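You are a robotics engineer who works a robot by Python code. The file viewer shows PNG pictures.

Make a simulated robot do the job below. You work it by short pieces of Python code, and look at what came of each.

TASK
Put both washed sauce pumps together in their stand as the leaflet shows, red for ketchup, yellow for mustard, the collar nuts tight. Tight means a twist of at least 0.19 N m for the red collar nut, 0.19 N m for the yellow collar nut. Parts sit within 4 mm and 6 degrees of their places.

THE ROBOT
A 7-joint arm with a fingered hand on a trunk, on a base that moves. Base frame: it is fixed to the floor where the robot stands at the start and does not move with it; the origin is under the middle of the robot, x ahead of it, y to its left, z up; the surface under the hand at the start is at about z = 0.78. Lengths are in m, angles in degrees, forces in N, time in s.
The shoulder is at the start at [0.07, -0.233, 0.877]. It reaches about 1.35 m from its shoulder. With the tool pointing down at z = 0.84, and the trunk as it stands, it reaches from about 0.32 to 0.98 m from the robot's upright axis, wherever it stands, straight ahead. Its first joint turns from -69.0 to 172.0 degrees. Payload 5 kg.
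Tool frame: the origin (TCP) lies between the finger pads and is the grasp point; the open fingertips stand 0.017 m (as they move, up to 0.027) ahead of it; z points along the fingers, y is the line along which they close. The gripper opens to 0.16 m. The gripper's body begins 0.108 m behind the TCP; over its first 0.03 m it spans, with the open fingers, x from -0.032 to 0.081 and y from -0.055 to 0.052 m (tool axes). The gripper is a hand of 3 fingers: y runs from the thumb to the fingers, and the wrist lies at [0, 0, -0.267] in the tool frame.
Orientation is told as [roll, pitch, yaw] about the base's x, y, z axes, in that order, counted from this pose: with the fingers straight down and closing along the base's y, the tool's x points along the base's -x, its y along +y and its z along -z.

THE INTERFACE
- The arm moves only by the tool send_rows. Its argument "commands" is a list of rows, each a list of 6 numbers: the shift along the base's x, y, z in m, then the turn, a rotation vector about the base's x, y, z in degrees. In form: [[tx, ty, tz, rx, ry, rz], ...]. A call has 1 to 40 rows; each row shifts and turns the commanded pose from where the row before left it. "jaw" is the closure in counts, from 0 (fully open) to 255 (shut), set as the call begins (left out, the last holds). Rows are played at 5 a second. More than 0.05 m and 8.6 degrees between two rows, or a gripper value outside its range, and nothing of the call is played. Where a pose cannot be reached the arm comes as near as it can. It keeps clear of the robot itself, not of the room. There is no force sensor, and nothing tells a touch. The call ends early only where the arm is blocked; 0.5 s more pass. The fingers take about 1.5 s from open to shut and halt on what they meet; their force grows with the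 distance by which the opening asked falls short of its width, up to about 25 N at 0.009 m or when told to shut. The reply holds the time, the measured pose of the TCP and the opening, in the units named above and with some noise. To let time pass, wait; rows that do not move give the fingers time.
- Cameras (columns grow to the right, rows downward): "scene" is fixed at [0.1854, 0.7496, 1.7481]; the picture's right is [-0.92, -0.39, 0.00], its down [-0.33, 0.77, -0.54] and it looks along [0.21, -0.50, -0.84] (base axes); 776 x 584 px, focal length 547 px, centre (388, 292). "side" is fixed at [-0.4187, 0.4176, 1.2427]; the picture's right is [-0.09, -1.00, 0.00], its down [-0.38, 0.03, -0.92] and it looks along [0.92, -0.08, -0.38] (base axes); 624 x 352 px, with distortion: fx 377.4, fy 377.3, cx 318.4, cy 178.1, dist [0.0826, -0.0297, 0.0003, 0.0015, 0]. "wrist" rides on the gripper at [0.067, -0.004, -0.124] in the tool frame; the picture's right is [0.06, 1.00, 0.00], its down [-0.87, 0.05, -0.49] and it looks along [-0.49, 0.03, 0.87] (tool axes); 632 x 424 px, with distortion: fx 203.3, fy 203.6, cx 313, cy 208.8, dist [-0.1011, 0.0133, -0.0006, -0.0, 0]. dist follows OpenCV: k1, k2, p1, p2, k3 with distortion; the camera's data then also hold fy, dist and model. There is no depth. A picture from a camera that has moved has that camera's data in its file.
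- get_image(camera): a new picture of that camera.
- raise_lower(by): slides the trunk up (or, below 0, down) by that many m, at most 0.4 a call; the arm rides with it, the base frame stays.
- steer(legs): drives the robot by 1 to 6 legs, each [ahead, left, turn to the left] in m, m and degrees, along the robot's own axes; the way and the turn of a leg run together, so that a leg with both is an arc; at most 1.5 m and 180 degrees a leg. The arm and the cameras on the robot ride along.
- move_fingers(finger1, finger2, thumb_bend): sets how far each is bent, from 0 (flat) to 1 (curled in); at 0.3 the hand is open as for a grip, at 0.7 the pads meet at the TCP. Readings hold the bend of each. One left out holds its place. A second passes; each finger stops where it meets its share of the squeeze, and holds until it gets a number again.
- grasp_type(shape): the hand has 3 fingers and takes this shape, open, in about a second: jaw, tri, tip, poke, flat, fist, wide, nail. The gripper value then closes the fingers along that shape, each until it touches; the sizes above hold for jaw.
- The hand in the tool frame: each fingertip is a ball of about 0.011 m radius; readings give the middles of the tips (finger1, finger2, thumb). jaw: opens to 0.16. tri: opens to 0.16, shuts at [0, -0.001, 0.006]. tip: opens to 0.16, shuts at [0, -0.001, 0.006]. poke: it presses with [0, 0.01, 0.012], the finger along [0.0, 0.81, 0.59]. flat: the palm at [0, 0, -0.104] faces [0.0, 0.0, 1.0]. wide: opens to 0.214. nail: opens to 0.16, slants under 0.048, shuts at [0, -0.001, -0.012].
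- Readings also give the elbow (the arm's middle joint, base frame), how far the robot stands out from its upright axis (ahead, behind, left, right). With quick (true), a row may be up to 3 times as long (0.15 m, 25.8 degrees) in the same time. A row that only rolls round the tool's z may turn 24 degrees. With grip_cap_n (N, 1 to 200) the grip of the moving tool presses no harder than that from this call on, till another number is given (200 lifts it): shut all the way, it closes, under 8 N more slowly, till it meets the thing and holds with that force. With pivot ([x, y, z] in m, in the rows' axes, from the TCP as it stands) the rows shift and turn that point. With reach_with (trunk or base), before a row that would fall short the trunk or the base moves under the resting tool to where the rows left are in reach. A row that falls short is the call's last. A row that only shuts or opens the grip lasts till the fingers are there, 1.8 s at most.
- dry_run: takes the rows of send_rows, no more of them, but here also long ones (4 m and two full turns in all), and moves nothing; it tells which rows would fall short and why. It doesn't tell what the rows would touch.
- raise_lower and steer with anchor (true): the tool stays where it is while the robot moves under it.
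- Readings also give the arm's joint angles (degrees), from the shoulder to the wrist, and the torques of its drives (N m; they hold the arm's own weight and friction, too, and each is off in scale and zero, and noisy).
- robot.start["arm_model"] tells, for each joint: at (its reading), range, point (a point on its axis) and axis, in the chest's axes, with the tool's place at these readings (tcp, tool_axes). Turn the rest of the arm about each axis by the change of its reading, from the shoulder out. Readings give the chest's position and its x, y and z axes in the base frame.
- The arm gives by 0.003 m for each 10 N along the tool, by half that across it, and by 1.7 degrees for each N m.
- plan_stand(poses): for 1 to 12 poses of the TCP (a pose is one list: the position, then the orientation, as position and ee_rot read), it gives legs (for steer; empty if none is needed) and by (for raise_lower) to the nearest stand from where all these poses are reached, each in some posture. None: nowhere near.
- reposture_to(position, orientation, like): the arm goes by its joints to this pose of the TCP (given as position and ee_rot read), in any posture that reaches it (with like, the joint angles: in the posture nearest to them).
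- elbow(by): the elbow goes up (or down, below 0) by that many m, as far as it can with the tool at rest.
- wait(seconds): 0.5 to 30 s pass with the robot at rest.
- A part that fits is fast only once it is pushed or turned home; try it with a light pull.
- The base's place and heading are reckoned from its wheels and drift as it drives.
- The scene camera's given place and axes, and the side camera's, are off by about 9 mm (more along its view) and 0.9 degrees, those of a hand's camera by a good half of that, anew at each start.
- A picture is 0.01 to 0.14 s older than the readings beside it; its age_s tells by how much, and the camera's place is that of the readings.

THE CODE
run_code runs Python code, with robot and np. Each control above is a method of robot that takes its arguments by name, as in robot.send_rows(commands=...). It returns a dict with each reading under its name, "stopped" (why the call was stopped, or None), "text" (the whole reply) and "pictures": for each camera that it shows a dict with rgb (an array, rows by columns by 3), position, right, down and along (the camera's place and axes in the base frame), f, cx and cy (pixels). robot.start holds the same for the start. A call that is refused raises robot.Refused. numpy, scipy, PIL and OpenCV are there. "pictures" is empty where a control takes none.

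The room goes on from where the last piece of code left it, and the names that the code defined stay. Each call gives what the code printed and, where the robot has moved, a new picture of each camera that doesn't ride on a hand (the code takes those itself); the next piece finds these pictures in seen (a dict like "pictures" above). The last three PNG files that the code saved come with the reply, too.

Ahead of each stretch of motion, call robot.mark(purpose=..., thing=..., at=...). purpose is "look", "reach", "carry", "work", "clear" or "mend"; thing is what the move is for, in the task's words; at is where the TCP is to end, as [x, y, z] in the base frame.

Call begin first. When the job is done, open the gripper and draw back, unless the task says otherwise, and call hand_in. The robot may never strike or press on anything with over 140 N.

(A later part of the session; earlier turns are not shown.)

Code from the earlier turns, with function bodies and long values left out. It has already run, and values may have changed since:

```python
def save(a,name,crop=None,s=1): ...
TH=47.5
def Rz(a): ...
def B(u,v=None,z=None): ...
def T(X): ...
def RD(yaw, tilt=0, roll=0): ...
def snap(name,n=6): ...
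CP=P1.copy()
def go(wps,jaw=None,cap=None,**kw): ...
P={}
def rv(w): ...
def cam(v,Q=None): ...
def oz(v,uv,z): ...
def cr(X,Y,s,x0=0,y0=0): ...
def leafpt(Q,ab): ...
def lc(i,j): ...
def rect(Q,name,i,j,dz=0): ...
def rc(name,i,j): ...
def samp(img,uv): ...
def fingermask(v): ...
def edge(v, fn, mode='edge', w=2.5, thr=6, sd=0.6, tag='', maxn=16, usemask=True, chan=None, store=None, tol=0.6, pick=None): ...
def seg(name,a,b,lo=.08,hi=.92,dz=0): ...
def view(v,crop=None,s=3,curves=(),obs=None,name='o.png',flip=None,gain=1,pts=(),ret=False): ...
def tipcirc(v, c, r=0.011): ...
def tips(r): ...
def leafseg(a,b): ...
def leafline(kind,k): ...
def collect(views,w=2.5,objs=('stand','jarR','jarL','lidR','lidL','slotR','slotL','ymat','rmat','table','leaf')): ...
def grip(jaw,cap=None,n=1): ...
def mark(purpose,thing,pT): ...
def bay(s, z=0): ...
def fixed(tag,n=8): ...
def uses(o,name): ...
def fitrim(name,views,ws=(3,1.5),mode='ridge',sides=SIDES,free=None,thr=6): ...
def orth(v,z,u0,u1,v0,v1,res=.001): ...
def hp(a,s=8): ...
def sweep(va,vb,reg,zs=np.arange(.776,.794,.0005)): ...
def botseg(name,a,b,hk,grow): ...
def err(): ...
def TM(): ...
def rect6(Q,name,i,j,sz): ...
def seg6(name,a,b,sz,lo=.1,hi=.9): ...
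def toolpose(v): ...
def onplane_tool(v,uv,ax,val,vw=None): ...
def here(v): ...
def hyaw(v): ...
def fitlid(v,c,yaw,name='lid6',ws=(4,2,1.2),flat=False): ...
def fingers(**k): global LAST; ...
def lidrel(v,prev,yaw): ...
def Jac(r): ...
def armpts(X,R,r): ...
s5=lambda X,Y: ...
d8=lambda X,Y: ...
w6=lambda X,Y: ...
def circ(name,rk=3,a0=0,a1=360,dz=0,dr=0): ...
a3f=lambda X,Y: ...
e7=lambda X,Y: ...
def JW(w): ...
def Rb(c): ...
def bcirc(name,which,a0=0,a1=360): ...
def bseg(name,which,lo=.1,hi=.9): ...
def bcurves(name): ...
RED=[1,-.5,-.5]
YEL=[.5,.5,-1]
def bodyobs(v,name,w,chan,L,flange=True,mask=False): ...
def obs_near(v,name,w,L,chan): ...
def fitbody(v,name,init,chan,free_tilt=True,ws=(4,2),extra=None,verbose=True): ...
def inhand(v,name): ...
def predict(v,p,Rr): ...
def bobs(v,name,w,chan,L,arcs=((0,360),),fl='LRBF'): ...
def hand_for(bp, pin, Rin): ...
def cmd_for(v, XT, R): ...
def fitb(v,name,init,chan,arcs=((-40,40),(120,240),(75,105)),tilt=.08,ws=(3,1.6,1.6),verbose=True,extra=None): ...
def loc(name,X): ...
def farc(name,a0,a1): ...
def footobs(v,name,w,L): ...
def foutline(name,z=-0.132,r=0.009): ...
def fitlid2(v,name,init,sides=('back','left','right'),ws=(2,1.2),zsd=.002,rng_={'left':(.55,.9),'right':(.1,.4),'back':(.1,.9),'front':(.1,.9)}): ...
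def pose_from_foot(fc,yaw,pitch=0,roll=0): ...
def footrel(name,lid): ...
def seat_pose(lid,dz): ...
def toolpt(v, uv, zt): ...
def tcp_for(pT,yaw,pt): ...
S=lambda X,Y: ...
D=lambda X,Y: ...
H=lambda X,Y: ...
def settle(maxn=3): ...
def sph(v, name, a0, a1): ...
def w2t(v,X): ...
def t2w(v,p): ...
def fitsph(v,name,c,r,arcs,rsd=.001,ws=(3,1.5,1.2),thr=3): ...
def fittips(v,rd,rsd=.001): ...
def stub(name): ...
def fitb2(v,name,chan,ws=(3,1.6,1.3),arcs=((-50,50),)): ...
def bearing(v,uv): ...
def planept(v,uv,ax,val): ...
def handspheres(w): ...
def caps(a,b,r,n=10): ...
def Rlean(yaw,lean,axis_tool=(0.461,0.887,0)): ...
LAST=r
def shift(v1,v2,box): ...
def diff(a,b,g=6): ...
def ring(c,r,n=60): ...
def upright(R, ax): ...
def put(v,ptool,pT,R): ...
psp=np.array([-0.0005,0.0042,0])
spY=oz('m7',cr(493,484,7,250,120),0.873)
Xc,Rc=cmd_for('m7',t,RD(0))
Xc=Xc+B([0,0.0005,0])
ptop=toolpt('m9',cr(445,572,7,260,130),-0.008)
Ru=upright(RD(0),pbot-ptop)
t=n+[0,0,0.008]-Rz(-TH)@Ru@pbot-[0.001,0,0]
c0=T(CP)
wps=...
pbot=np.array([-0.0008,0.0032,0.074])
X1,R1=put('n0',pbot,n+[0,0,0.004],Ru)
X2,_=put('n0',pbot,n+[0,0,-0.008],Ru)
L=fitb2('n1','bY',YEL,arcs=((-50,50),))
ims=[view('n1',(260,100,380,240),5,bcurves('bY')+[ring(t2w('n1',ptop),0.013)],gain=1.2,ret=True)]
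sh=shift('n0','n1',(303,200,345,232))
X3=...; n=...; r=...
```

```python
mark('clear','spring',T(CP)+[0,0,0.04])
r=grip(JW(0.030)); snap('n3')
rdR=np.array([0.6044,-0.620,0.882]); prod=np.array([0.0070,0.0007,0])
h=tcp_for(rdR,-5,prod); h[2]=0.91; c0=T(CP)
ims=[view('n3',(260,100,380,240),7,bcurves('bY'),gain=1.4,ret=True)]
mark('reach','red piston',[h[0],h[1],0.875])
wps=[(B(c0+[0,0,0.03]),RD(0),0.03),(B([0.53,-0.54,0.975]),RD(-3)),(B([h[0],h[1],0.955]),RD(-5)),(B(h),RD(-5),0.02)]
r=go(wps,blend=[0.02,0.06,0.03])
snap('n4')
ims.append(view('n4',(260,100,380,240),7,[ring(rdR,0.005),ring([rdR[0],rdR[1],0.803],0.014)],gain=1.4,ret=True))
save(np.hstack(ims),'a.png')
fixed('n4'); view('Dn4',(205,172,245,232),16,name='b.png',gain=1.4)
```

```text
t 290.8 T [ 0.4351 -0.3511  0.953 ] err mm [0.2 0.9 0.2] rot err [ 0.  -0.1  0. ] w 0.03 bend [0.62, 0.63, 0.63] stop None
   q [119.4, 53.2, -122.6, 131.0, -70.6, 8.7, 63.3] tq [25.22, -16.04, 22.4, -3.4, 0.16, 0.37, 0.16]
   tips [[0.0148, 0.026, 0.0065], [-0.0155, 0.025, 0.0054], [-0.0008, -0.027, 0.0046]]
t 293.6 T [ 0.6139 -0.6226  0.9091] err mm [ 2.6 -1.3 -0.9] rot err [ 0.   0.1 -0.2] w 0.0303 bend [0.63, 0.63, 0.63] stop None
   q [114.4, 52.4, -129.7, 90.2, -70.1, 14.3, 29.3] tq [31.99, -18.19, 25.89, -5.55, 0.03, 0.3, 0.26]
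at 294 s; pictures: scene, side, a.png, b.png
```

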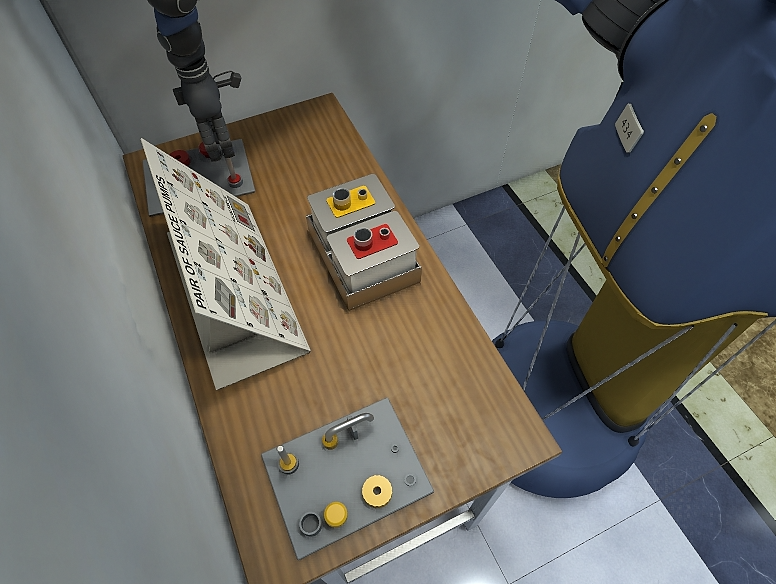

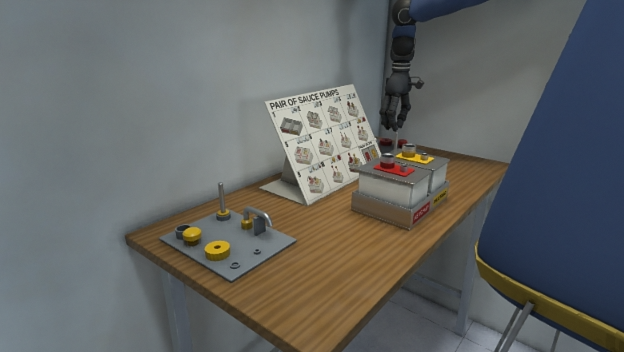

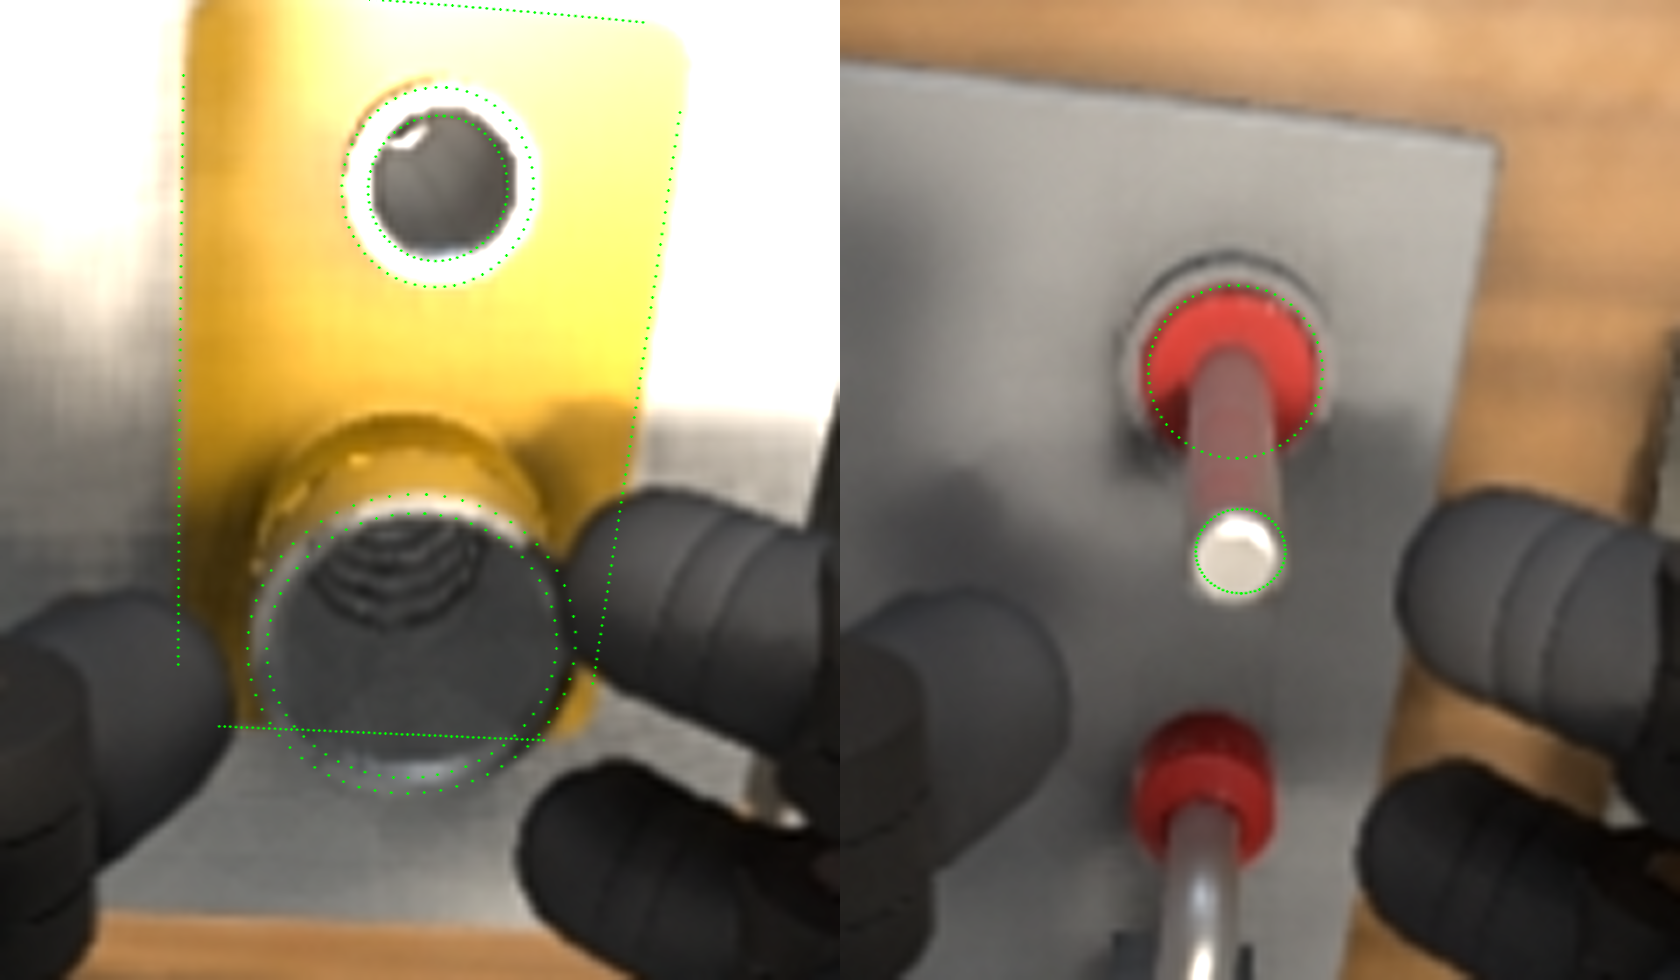

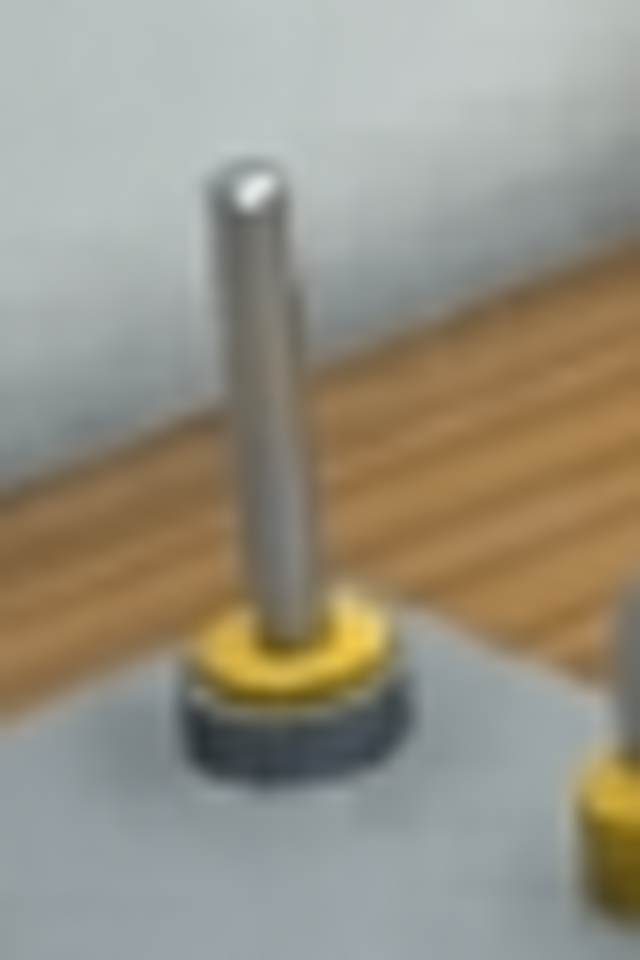

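```python
rdR=oz('n4',cr(398,556,7,260,100),0.882); print(rdR, oz('n4',cr(390,372,7,260,100),0.803))
t=tcp_for(rdR,-5,prod); t[2]=0.8745
Xc,Rc=cmd_for('n4',t,RD(-5)); Xc=Xc+B([0.0005,0,0]); print(T(Xc)-T(CP))
r=go([(Xc+[0,0,0.022],Rc,0.008),(Xc,Rc,0.010)],jaw=JW(0.017),blend=0.004)
snap('n5'); print(here('n5'),w2t('n5',rdR))
view('n5',(260,130,380,250),8,[ring(rdR,0.0053),ring(t2w('n5',[0.007,0.0007,-0.0075]),0.001)],name='a.png',gain=1.4)
```

```text
[ 0.605  -0.6202  0.882 ] [ 0.6041 -0.6208  0.803 ]
[-0.0007  0.0013 -0.0352]
t 294.9 T [ 0.6117 -0.6195  0.874 ] err mm [ 1.   0.4 -0.8] rot err [ 0.2  0.2 -0.1] w 0.0153 bend [0.65, 0.66, 0.66] stop None
   q [110.5, 53.0, -128.0, 90.0, -68.6, 11.9, 29.3] tq [32.13, -14.85, 24.93, -4.69, -0.04, 0.3, 0.2]
[ 0.6114 -0.6214  0.8737] [ 0.0065  0.0006 -0.0083]
at 295 s; pictures: scene, side, a.png
```

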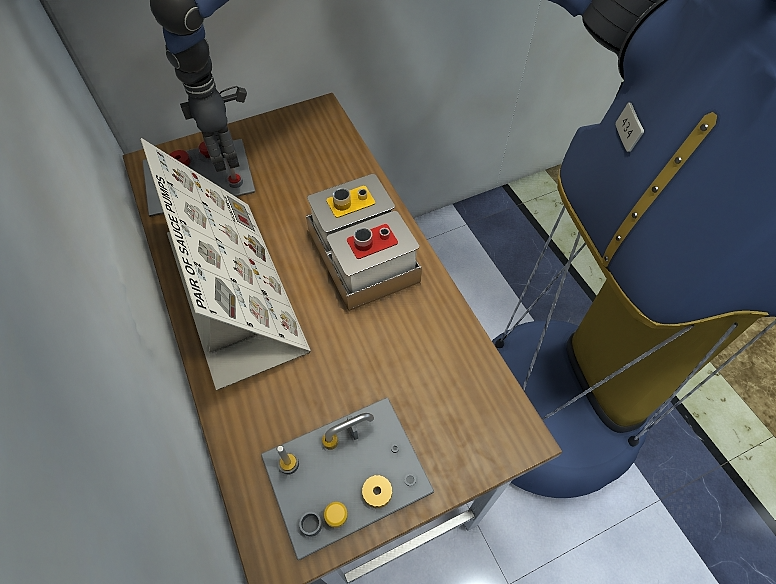

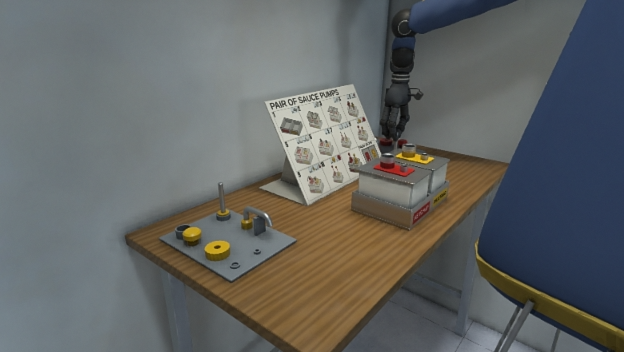

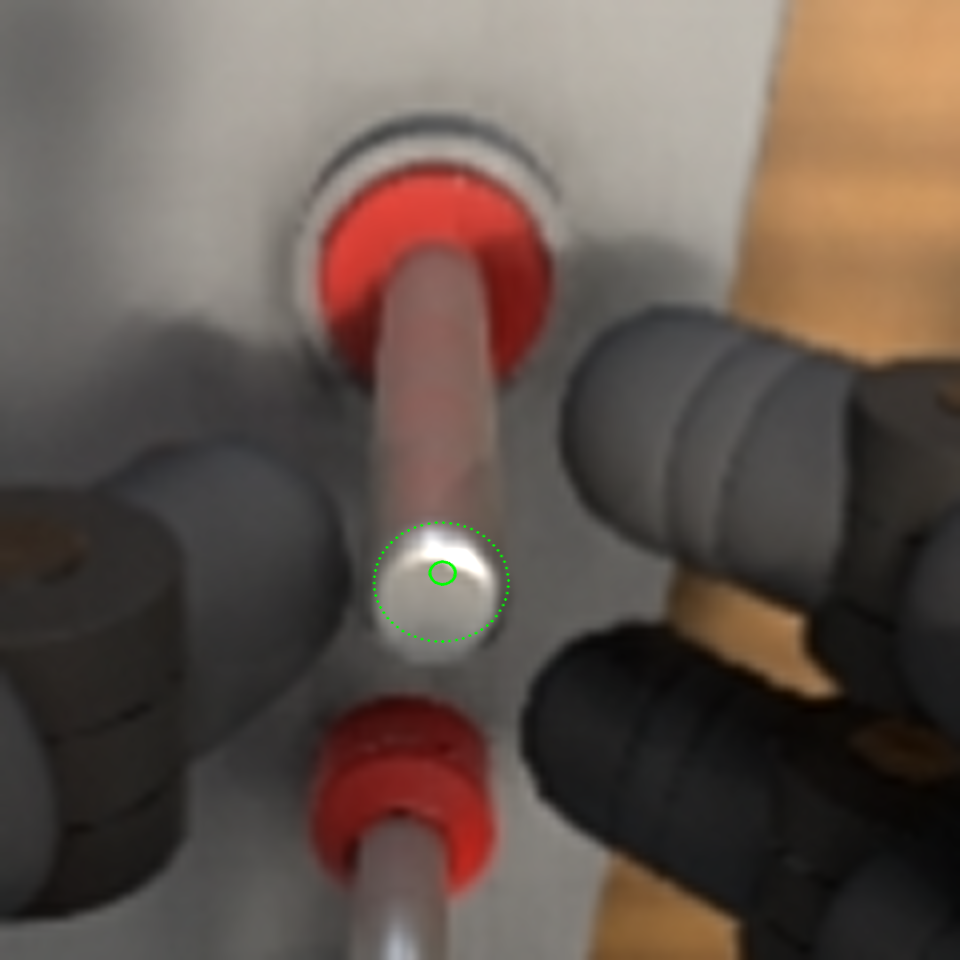

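```python
print(toolpt('n5',cr(435,278,8,260,130),0.071),toolpt('n5',cr(435,592,8,260,130),-0.0085))
r=grip(255,6); settle(); snap('n6')
ims=[view('n6',(270,130,370,240),8,gain=1.4,ret=True)]
ft=np.array(LAST['fingertips'])
if 0.0225<ft[0,1]-ft[2,1]<0.030:
    mark('carry','red piston',[0.446,-0.233,0.98])
    r=go([(CP+[0,0,0.007],None,0.004)]); print(r['fingertips'])
    snap('n7'); ims.append(view('n7',(270,130,370,240),8,gain=1.4,ret=True))
save(np.hstack(ims),'a.png')
```

```text
[ 0.0064 -0.0001  0.071 ] [ 0.0058  0.0002 -0.0085]
t 296.1 T [ 0.6114 -0.6196  0.874 ] err mm [ 0.8  0.4 -0.8] rot err [ 0.2  0.1 -0.1] w 0.0009 bend [0.69, 0.71, 0.69] stop None
   q [110.6, 53.0, -128.1, 90.0, -68.6, 11.9, 29.3] tq [32.16, -15.05, 25.99, -4.75, -0.01, 0.29, 0.24]
   tips [[0.0149, 0.0132, 0.0065], [-0.0155, 0.007, 0.0048], [-0.0007, -0.0123, 0.0042]]
   settle 0.001 [[0.0141, 0.0121, 0.0072], [-0.0155, 0.007, 0.0048], [-0.0007, -0.0123, 0.0042]] [ 0.8  0.3 -0.8]
t 297.3 T [ 0.6115 -0.6206  0.8831] err mm [ 0.9 -0.6  1.3] rot err [ 0.2  0.1 -0.1] w 0.0011 bend [0.69, 0.72, 0.69] stop None
   q [111.1, 53.0, -127.8, 90.1, -69.2, 12.2, 29.2] tq [31.54, -16.96, 25.54, -5.84, -0.06, 0.35, 0.18]
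[[0.0141, 0.0121, 0.0072], [-0.0155, 0.007, 0.0048], [-0.0007, -0.0123, 0.0042]]
at 297 s; pictures: scene, side, a.png
```

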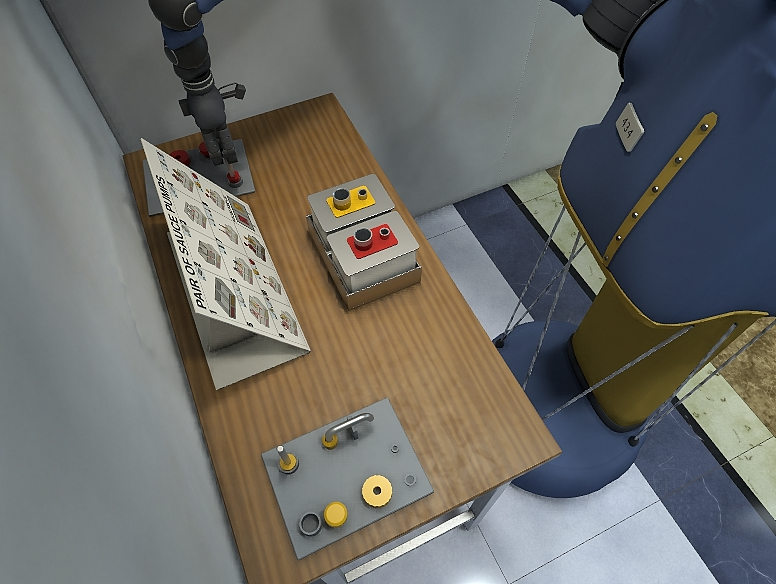

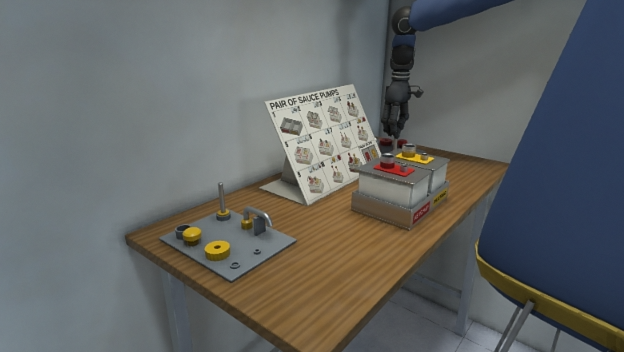

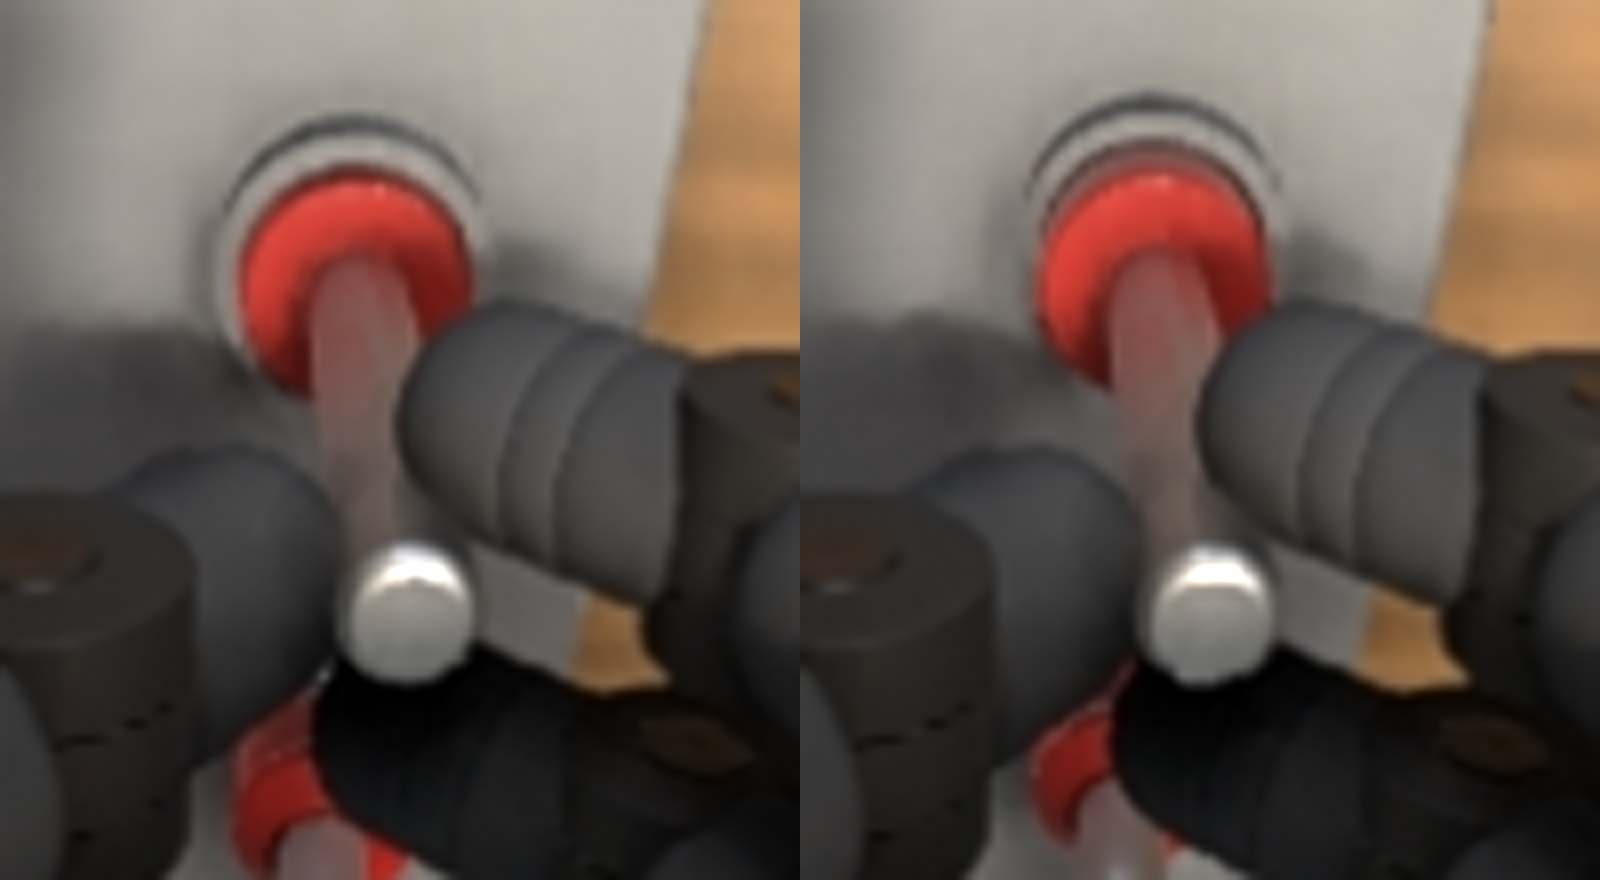

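```python
print(shift('n6','n7',(310,196,332,218)))
r=go([(CP+[0,0,0.008],None,0.004)]); snap('n8')
r=robot.wait(seconds=0.8); LAST=r; print(r['fingertips']); snap('n9')
print(shift('n7','n8',(310,196,332,218)),shift('n8','n9',(310,196,332,218)),shift('n8','n9',(298,148,332,172)))
L=fittips('n9',LAST['fingertips'],rsd=.001)
save(np.hstack([view(v,(270,130,370,240),8,[sph('n9',n,0,360) for n in ('t1','t2','t3')],gain=1.4,ret=True) for v in ('n8','n9')]),'a.png')
```

```text
(array([0.04, 0.28]), 0.993)
t 298.0 T [ 0.6113 -0.6204  0.8897] err mm [ 0.7 -0.4 -0.1] rot err [ 0.2  0.1 -0.1] w 0.0011 bend [0.69, 0.72, 0.69] stop None
   q [111.6, 53.1, -127.6, 90.1, -69.9, 12.4, 29.1] tq [31.24, -17.28, 25.51, -5.37, -0.1, 0.33, 0.23]
[[0.0141, 0.0121, 0.0072], [-0.0155, 0.007, 0.0048], [-0.0007, -0.0123, 0.0042]]
(array([-0.09, -0.32]), 0.989) (array([0.04, 0.01]), 1.0) (array([-0.12, -0.04]), 0.985)
t1 tool [0.0152 0.0131 0.006 ] r 0.0102 rms 0.13
t2 tool [-0.0172  0.0073  0.006 ] r 0.0099 rms 0.04
t3 tool [-0.001  -0.0111  0.005 ] r 0.012 rms 0.44
at 299 s; pictures: scene, side, a.png
```

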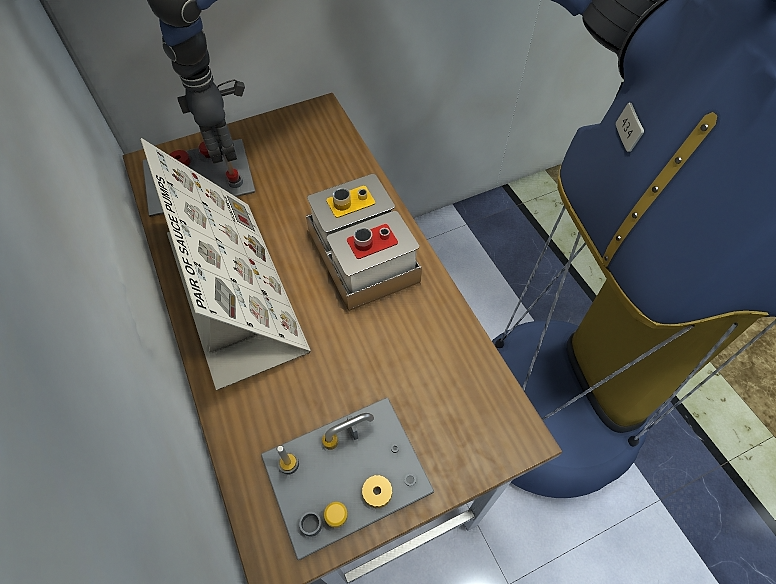

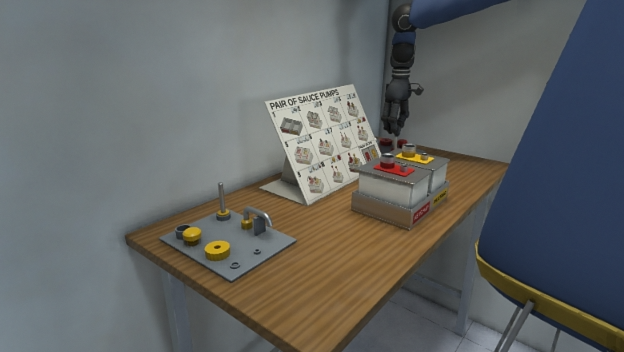

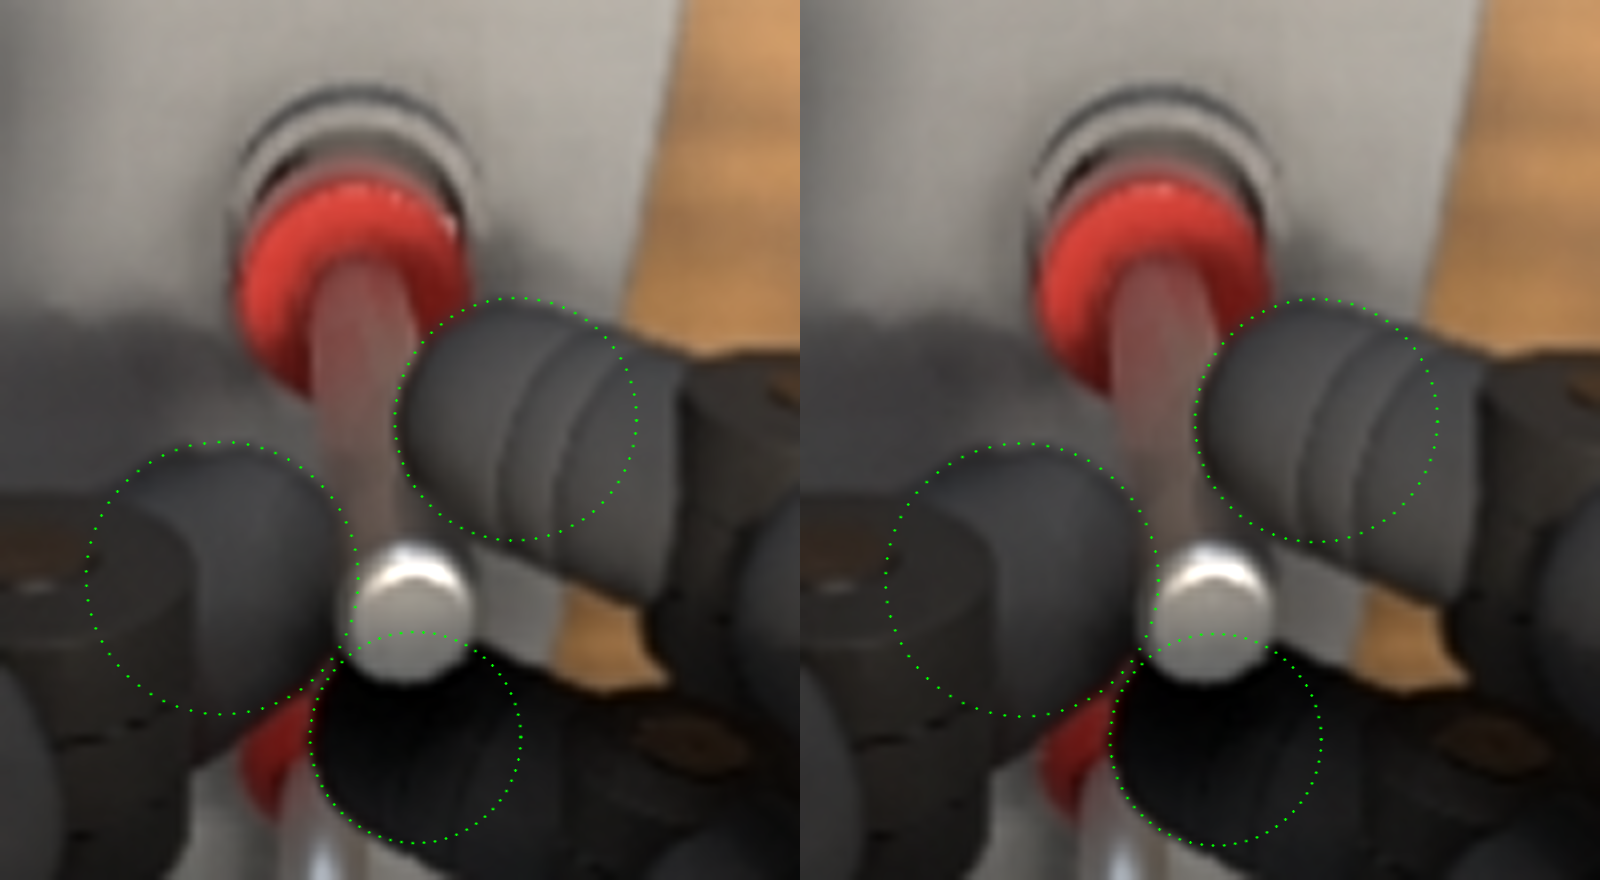

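```python
ptop=toolpt('n9',cr(408,615,8,270,130),-0.0085); phd=toolpt('n9',cr(355,290,8,270,130),0.071); print(ptop,phd)
ax=(phd-ptop)/np.linalg.norm(phd-ptop); pbot=phd+ax*0.014
Ru=upright(RD(0),ax); n=np.array([0.4392,-0.2324,0.934])
t=n+[0,0,0.008]-Rz(-TH)@Ru@pbot-[0.001,0,0.001]; print(t); c0=T(CP)
wps=[(B([c0[0],c0[1],0.97]),None,0.03),(B([0.53,-0.55,1.06]),Ru),(B([t[0]+0.005,t[1]-0.09,1.06]),Ru),(B([t[0],t[1],1.056]),Ru),(B(t),Ru,0.012)]
r=go(wps,blend=[0.04,0.06,0.04,0.015],acc=0.008); print(r['fingertips'])
snap('o0'); fixed('o0')
L=fitb2('o0','bR',RED,arcs=((-50,50),))
view('o0',(260,100,380,240),8,bcurves('bR')+[ring(t2w('o0',phd),0.0142),ring(t2w('o0',ptop),0.0053)],obs=L,name='a.png',gain=1.2)
view('So0',(335,190,400,260),14,[ring(t2w('o0',pbot),0.0142),ring(t2w('o0',phd),0.0142)],name='b.png',gain=1.2)
view('Do0',(365,115,420,180),15,[ring(t2w('o0',pbot),0.0142),ring(t2w('o0',phd),0.0142)],name='c.png',gain=1.4)
```

```text
[ 0.004   0.0046 -0.0085] [ 0.0049 -0.      0.071 ]
[ 0.4423 -0.2365  1.0259]
t 303.1 T [ 0.4425 -0.2368  1.0284] err mm [ 0.2 -0.3  2.5] rot err [ 0.   0.1 -0.1] w 0.0011 bend [0.69, 0.72, 0.69] stop None
   q [123.6, 42.4, -115.5, 134.1, -68.5, 16.2, 78.8] tq [26.99, -12.29, 21.87, -6.31, 0.31, 0.28, 0.24]
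[[0.0141, 0.0121, 0.0072], [-0.0155, 0.007, 0.0048], [-0.0007, -0.0123, 0.0042]]
bR [ 0.4379 -0.2327  0.9336] 179.74 rms 0.16 8 neck tool [ 0.004  -0.0019  0.0951] stub tool [ 0.0508 -0.0028  0.1113]
at 303 s; pictures: scene, side, a.png, b.png, c.png
```

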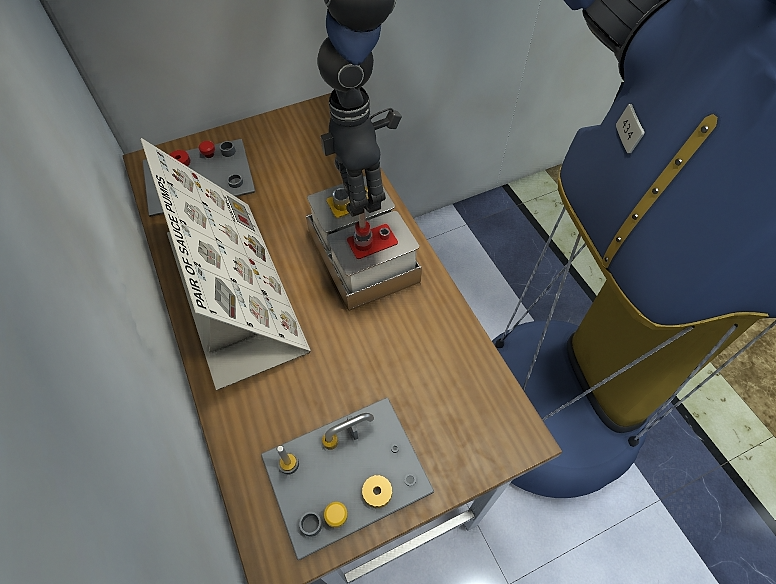

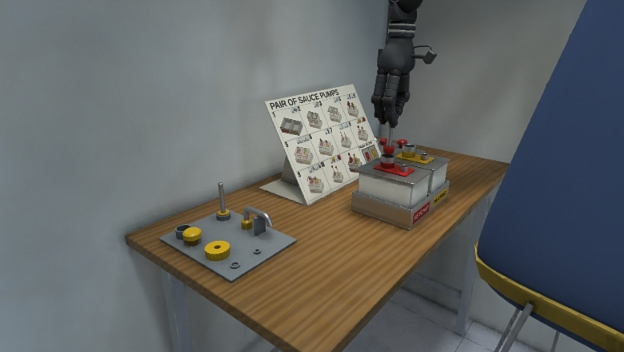

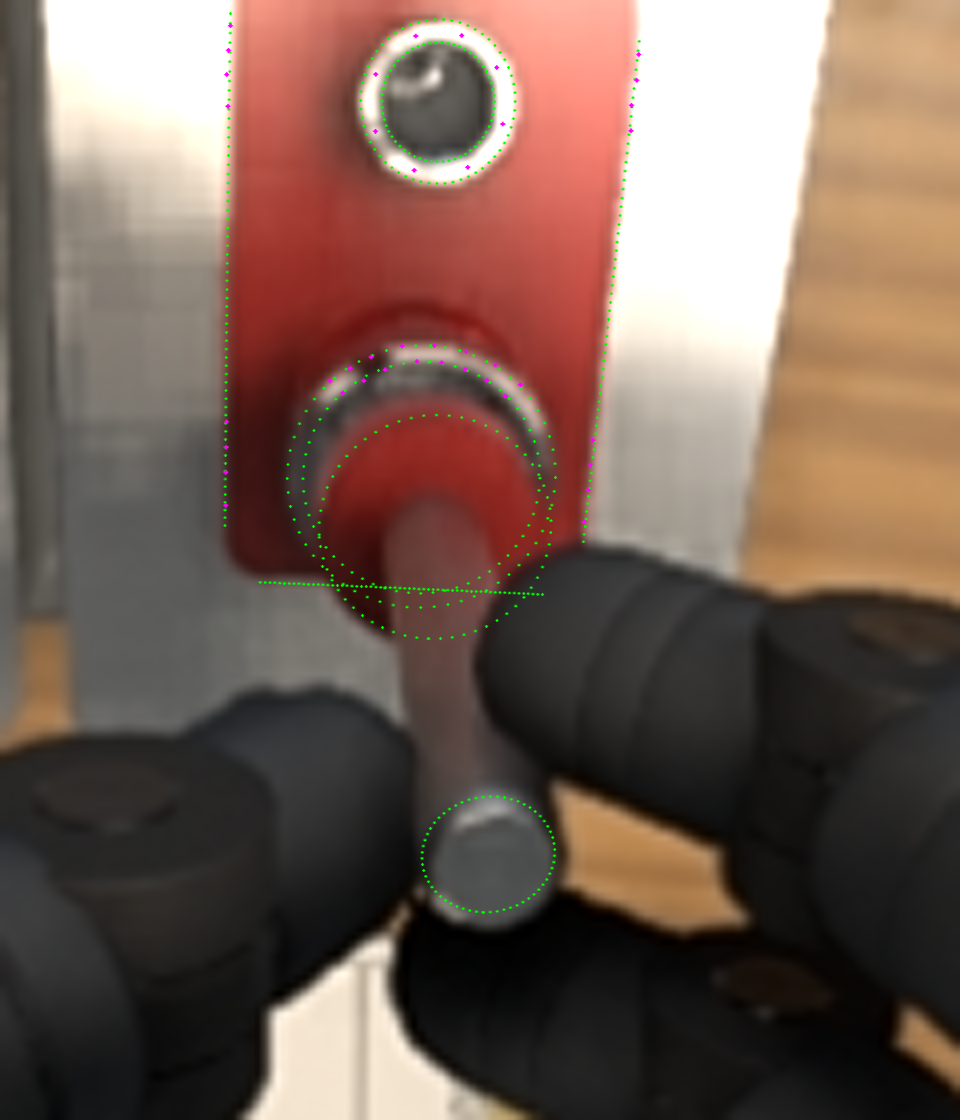

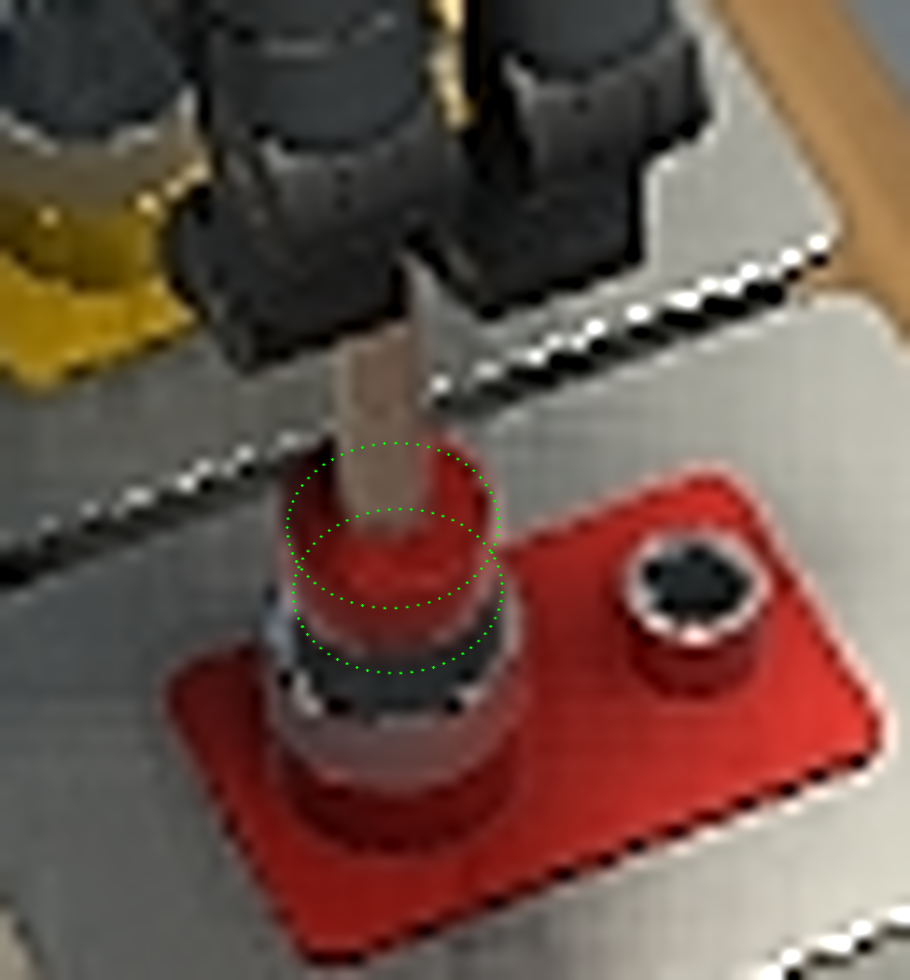

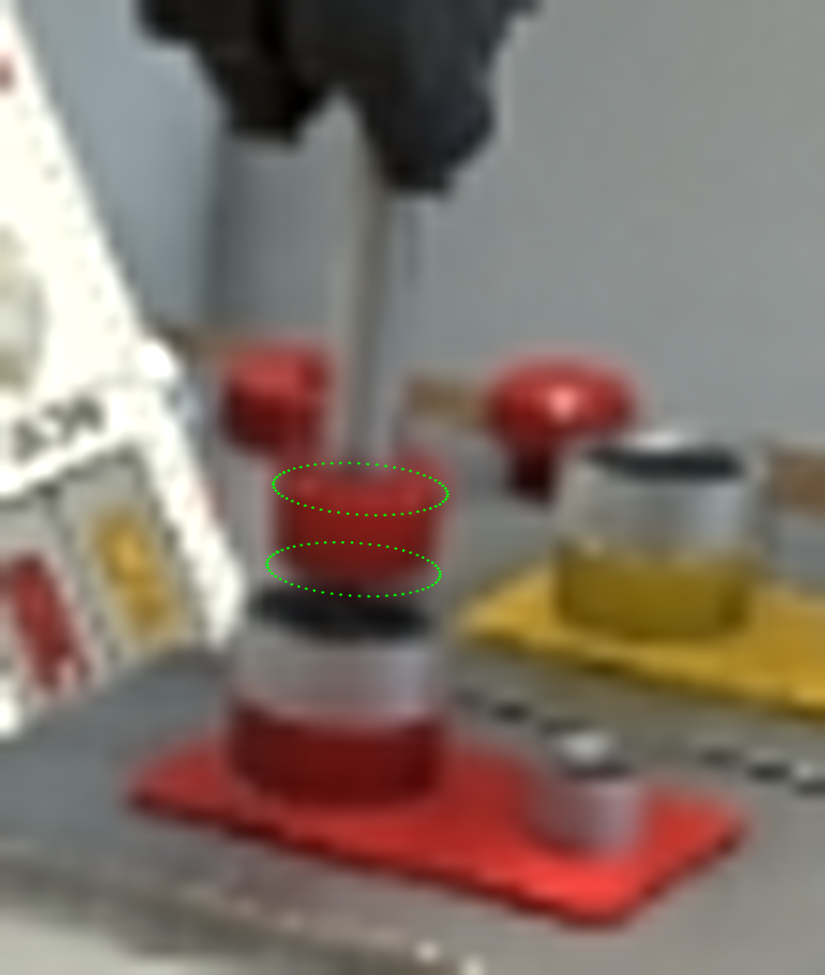

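```python
n=P['bR'][:3].copy()
X1,R1=put('o0',pbot,n+[0,0,0.003],Ru); X2,_=put('o0',pbot,n+[0,0,-0.012],Ru); print(T(X1)-T(CP))
r=go([(X1,R1,0.003),(X2,R1,0.004)],blend=0.002)
snap('o1'); L=fitb2('o1','bR',RED,arcs=((-50,50),))
print(shift('o0','o1',(310,196,332,218)))
def depth_on_axis(v,uv,axis_xy,r):
    # height at which the ray through uv meets the far wall of a tube of radius r
    o=T(cam(v)['position']); d=oz(v,uv,0.5)-o; a=d[:2]@d[:2]; b=2*d[:2]@(o[:2]-axis_xy); c=(o[:2]-axis_xy)@(o[:2]-axis_xy)-r*r
    return (o+d*(-b+np.sqrt(b*b-4*a*c))/2/a)[2]
sv=P['bR'].copy(); fitb2('m6','bR',RED); print('spring top below rim',P['bR'][2]-depth_on_axis('m6',cr(1235-840,626,7,260,100),P['bR'][:2],0.013)); P['bR']=sv
sv=P['bY'].copy(); fitb2('n3','bY',YEL); print('spring top below rim',P['bY'][2]-depth_on_axis('n3',cr(395,632,7,260,100),P['bY'][:2],0.013))
view('o1',(260,100,380,240),8,bcurves('bR')+[ring(t2w('o1',phd),0.0142),ring(t2w('o1',ptop),0.0053)],obs=L,name='a.png',gain=1.2)
```

```text
[ 0.001  -0.0004 -0.0072]
t 305.0 T [ 0.4434 -0.2355  1.0062] err mm [0.1 1.3 2.4] rot err [-0.  -0.1 -0.2] w 0.0011 bend [0.69, 0.72, 0.69] stop None
   q [121.7, 41.9, -116.8, 134.1, -67.4, 12.9, 78.8] tq [26.86, -11.89, 22.23, -5.71, 0.24, 0.31, 0.27]
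bR [ 0.439  -0.2316  0.9325] 179.89 rms 0.16 8 neck tool [ 0.0058 -0.0003  0.0721] stub tool [ 0.0527 -0.0012  0.0879]
(array([-0.02,  0.12]), 0.977)
bR [ 0.4379 -0.2328  0.9347] 179.81 rms 0.22 8 neck tool [-0.0012  0.0035  0.0203] stub tool [0.0457 0.003  0.0359]
spring top below rim 0.036433252710396546
bY [ 0.4359 -0.347   0.9346] 179.57 rms 0.18 7 neck tool [0.0003 0.0044 0.0194] stub tool [0.0468 0.004  0.0363]
spring top below rim 0.03442378275107716
at 305 s; pictures: scene, side, a.png
```

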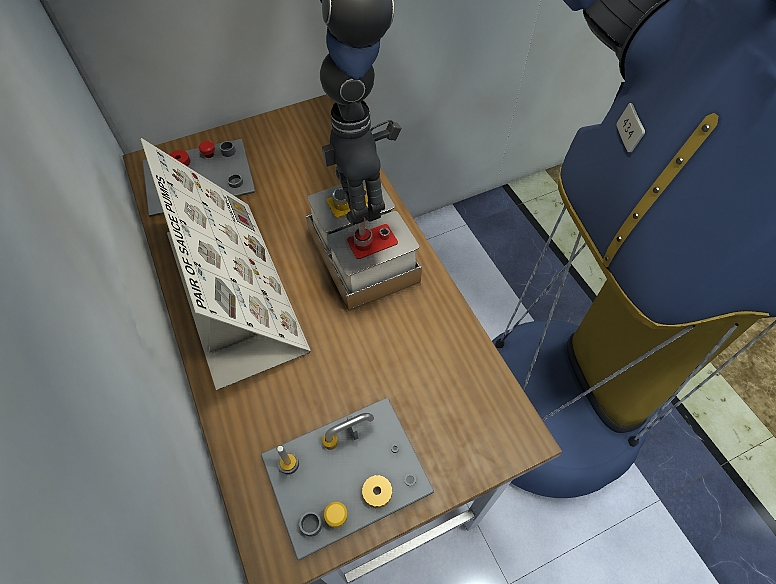

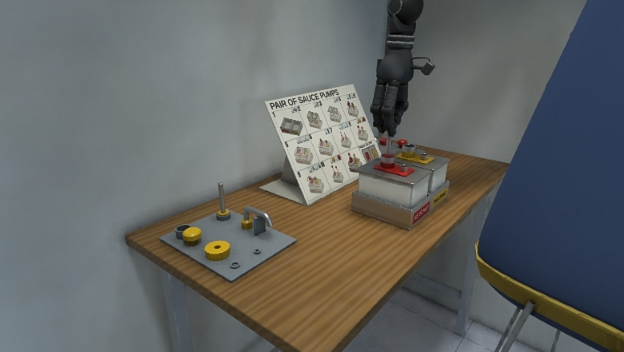

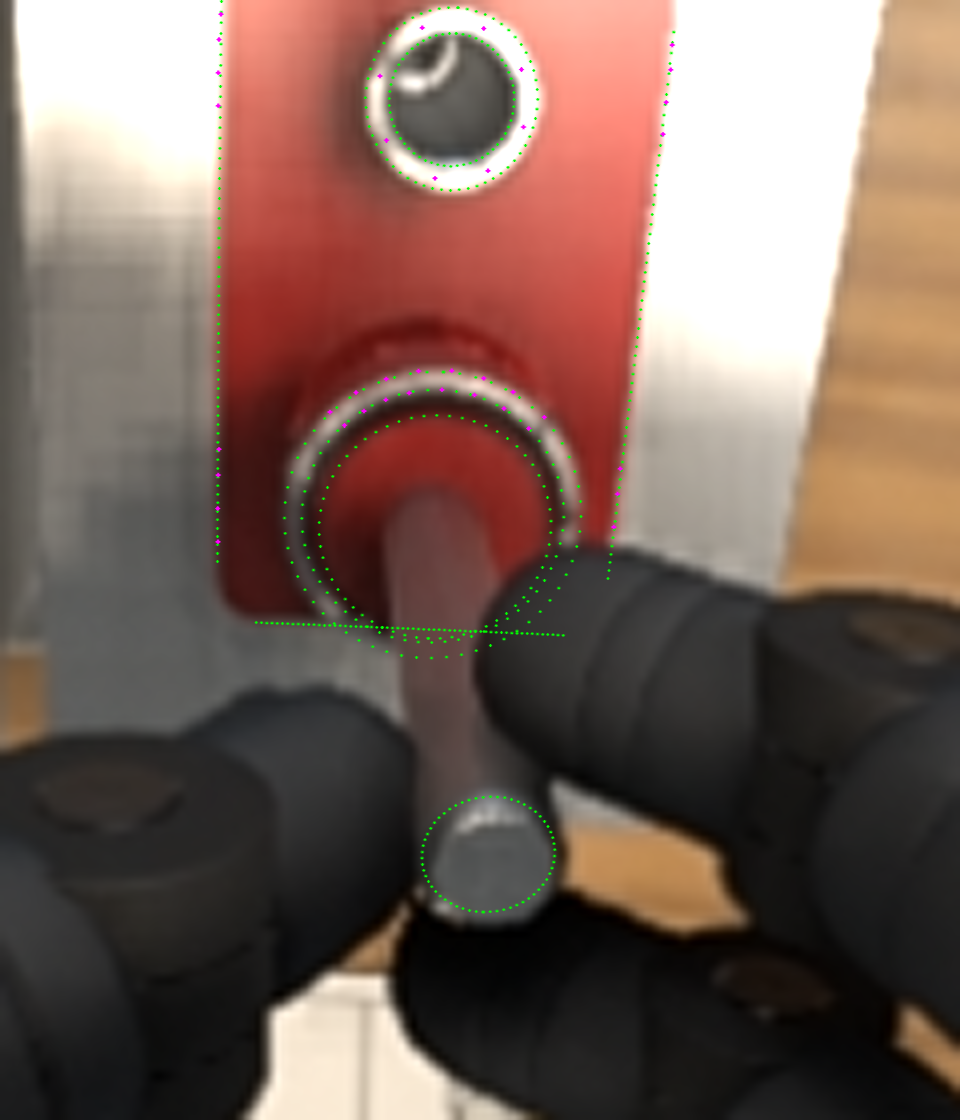

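```python
n=P['bR'][:3].copy(); n[2]=0.9335
X3,R3_=put('o1',pbot,n+[0,0,-0.0355],Ru); print(T(X3)-T(CP))
r=go([(X3+[0,0,0.006],R3_,0.008),(X3,R3_,0.003)],blend=0.003)
snap('o2'); print(shift('o1','o2',(310,196,332,218)))
mark('clear','red piston',T(CP)+[0,0,0.04])
r=grip(JW(0.022)); snap('o3'); fixed('o3')
L=fitb2('o3','bR',RED,arcs=((-50,50),))
save(np.hstack([view(v,(260,110,380,240),7,bcurves('bR')+[ring(t2w('o2',ptop),0.0053)],gain=1.4,ret=True) for v in ('o2','o3')]),'a.png')
view('Do3',(365,115,420,180),15,name='c.png',gain=1.4)
```

```text
[-0.0005 -0.0003 -0.0216]
t 306.2 T [ 0.4429 -0.2383  0.9827] err mm [ 0.1 -1.1  0.5] rot err [ 0.2  0.1 -0.4] w 0.0011 bend [0.69, 0.72, 0.69] stop None
   q [119.4, 42.0, -117.5, 133.7, -66.9, 10.9, 78.1] tq [27.25, -10.46, 21.72, -4.36, 0.26, 0.35, 0.15]
(array([-0.05,  0.15]), 0.977)
t 307.5 T [ 0.4428 -0.2381  0.9828] err mm [-0.  -1.   0.6] rot err [ 0.2  0.1 -0.4] w 0.0227 bend [0.65, 0.65, 0.64] stop None
   q [119.4, 42.0, -117.5, 133.7, -66.9, 10.9, 78.1] tq [27.29, -11.76, 21.76, -4.87, 0.25, 0.32, 0.25]
   tips [[0.015, 0.0208, 0.0056], [-0.0148, 0.021, 0.0052], [0.0, -0.0227, 0.0048]]
bR [ 0.4394 -0.2331  0.934 ] 179.67 rms 0.2 8 neck tool [0.0049 0.002  0.0504] stub tool [0.0516 0.0011 0.0667]
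at 308 s; pictures: scene, side, a.png, c.png
```

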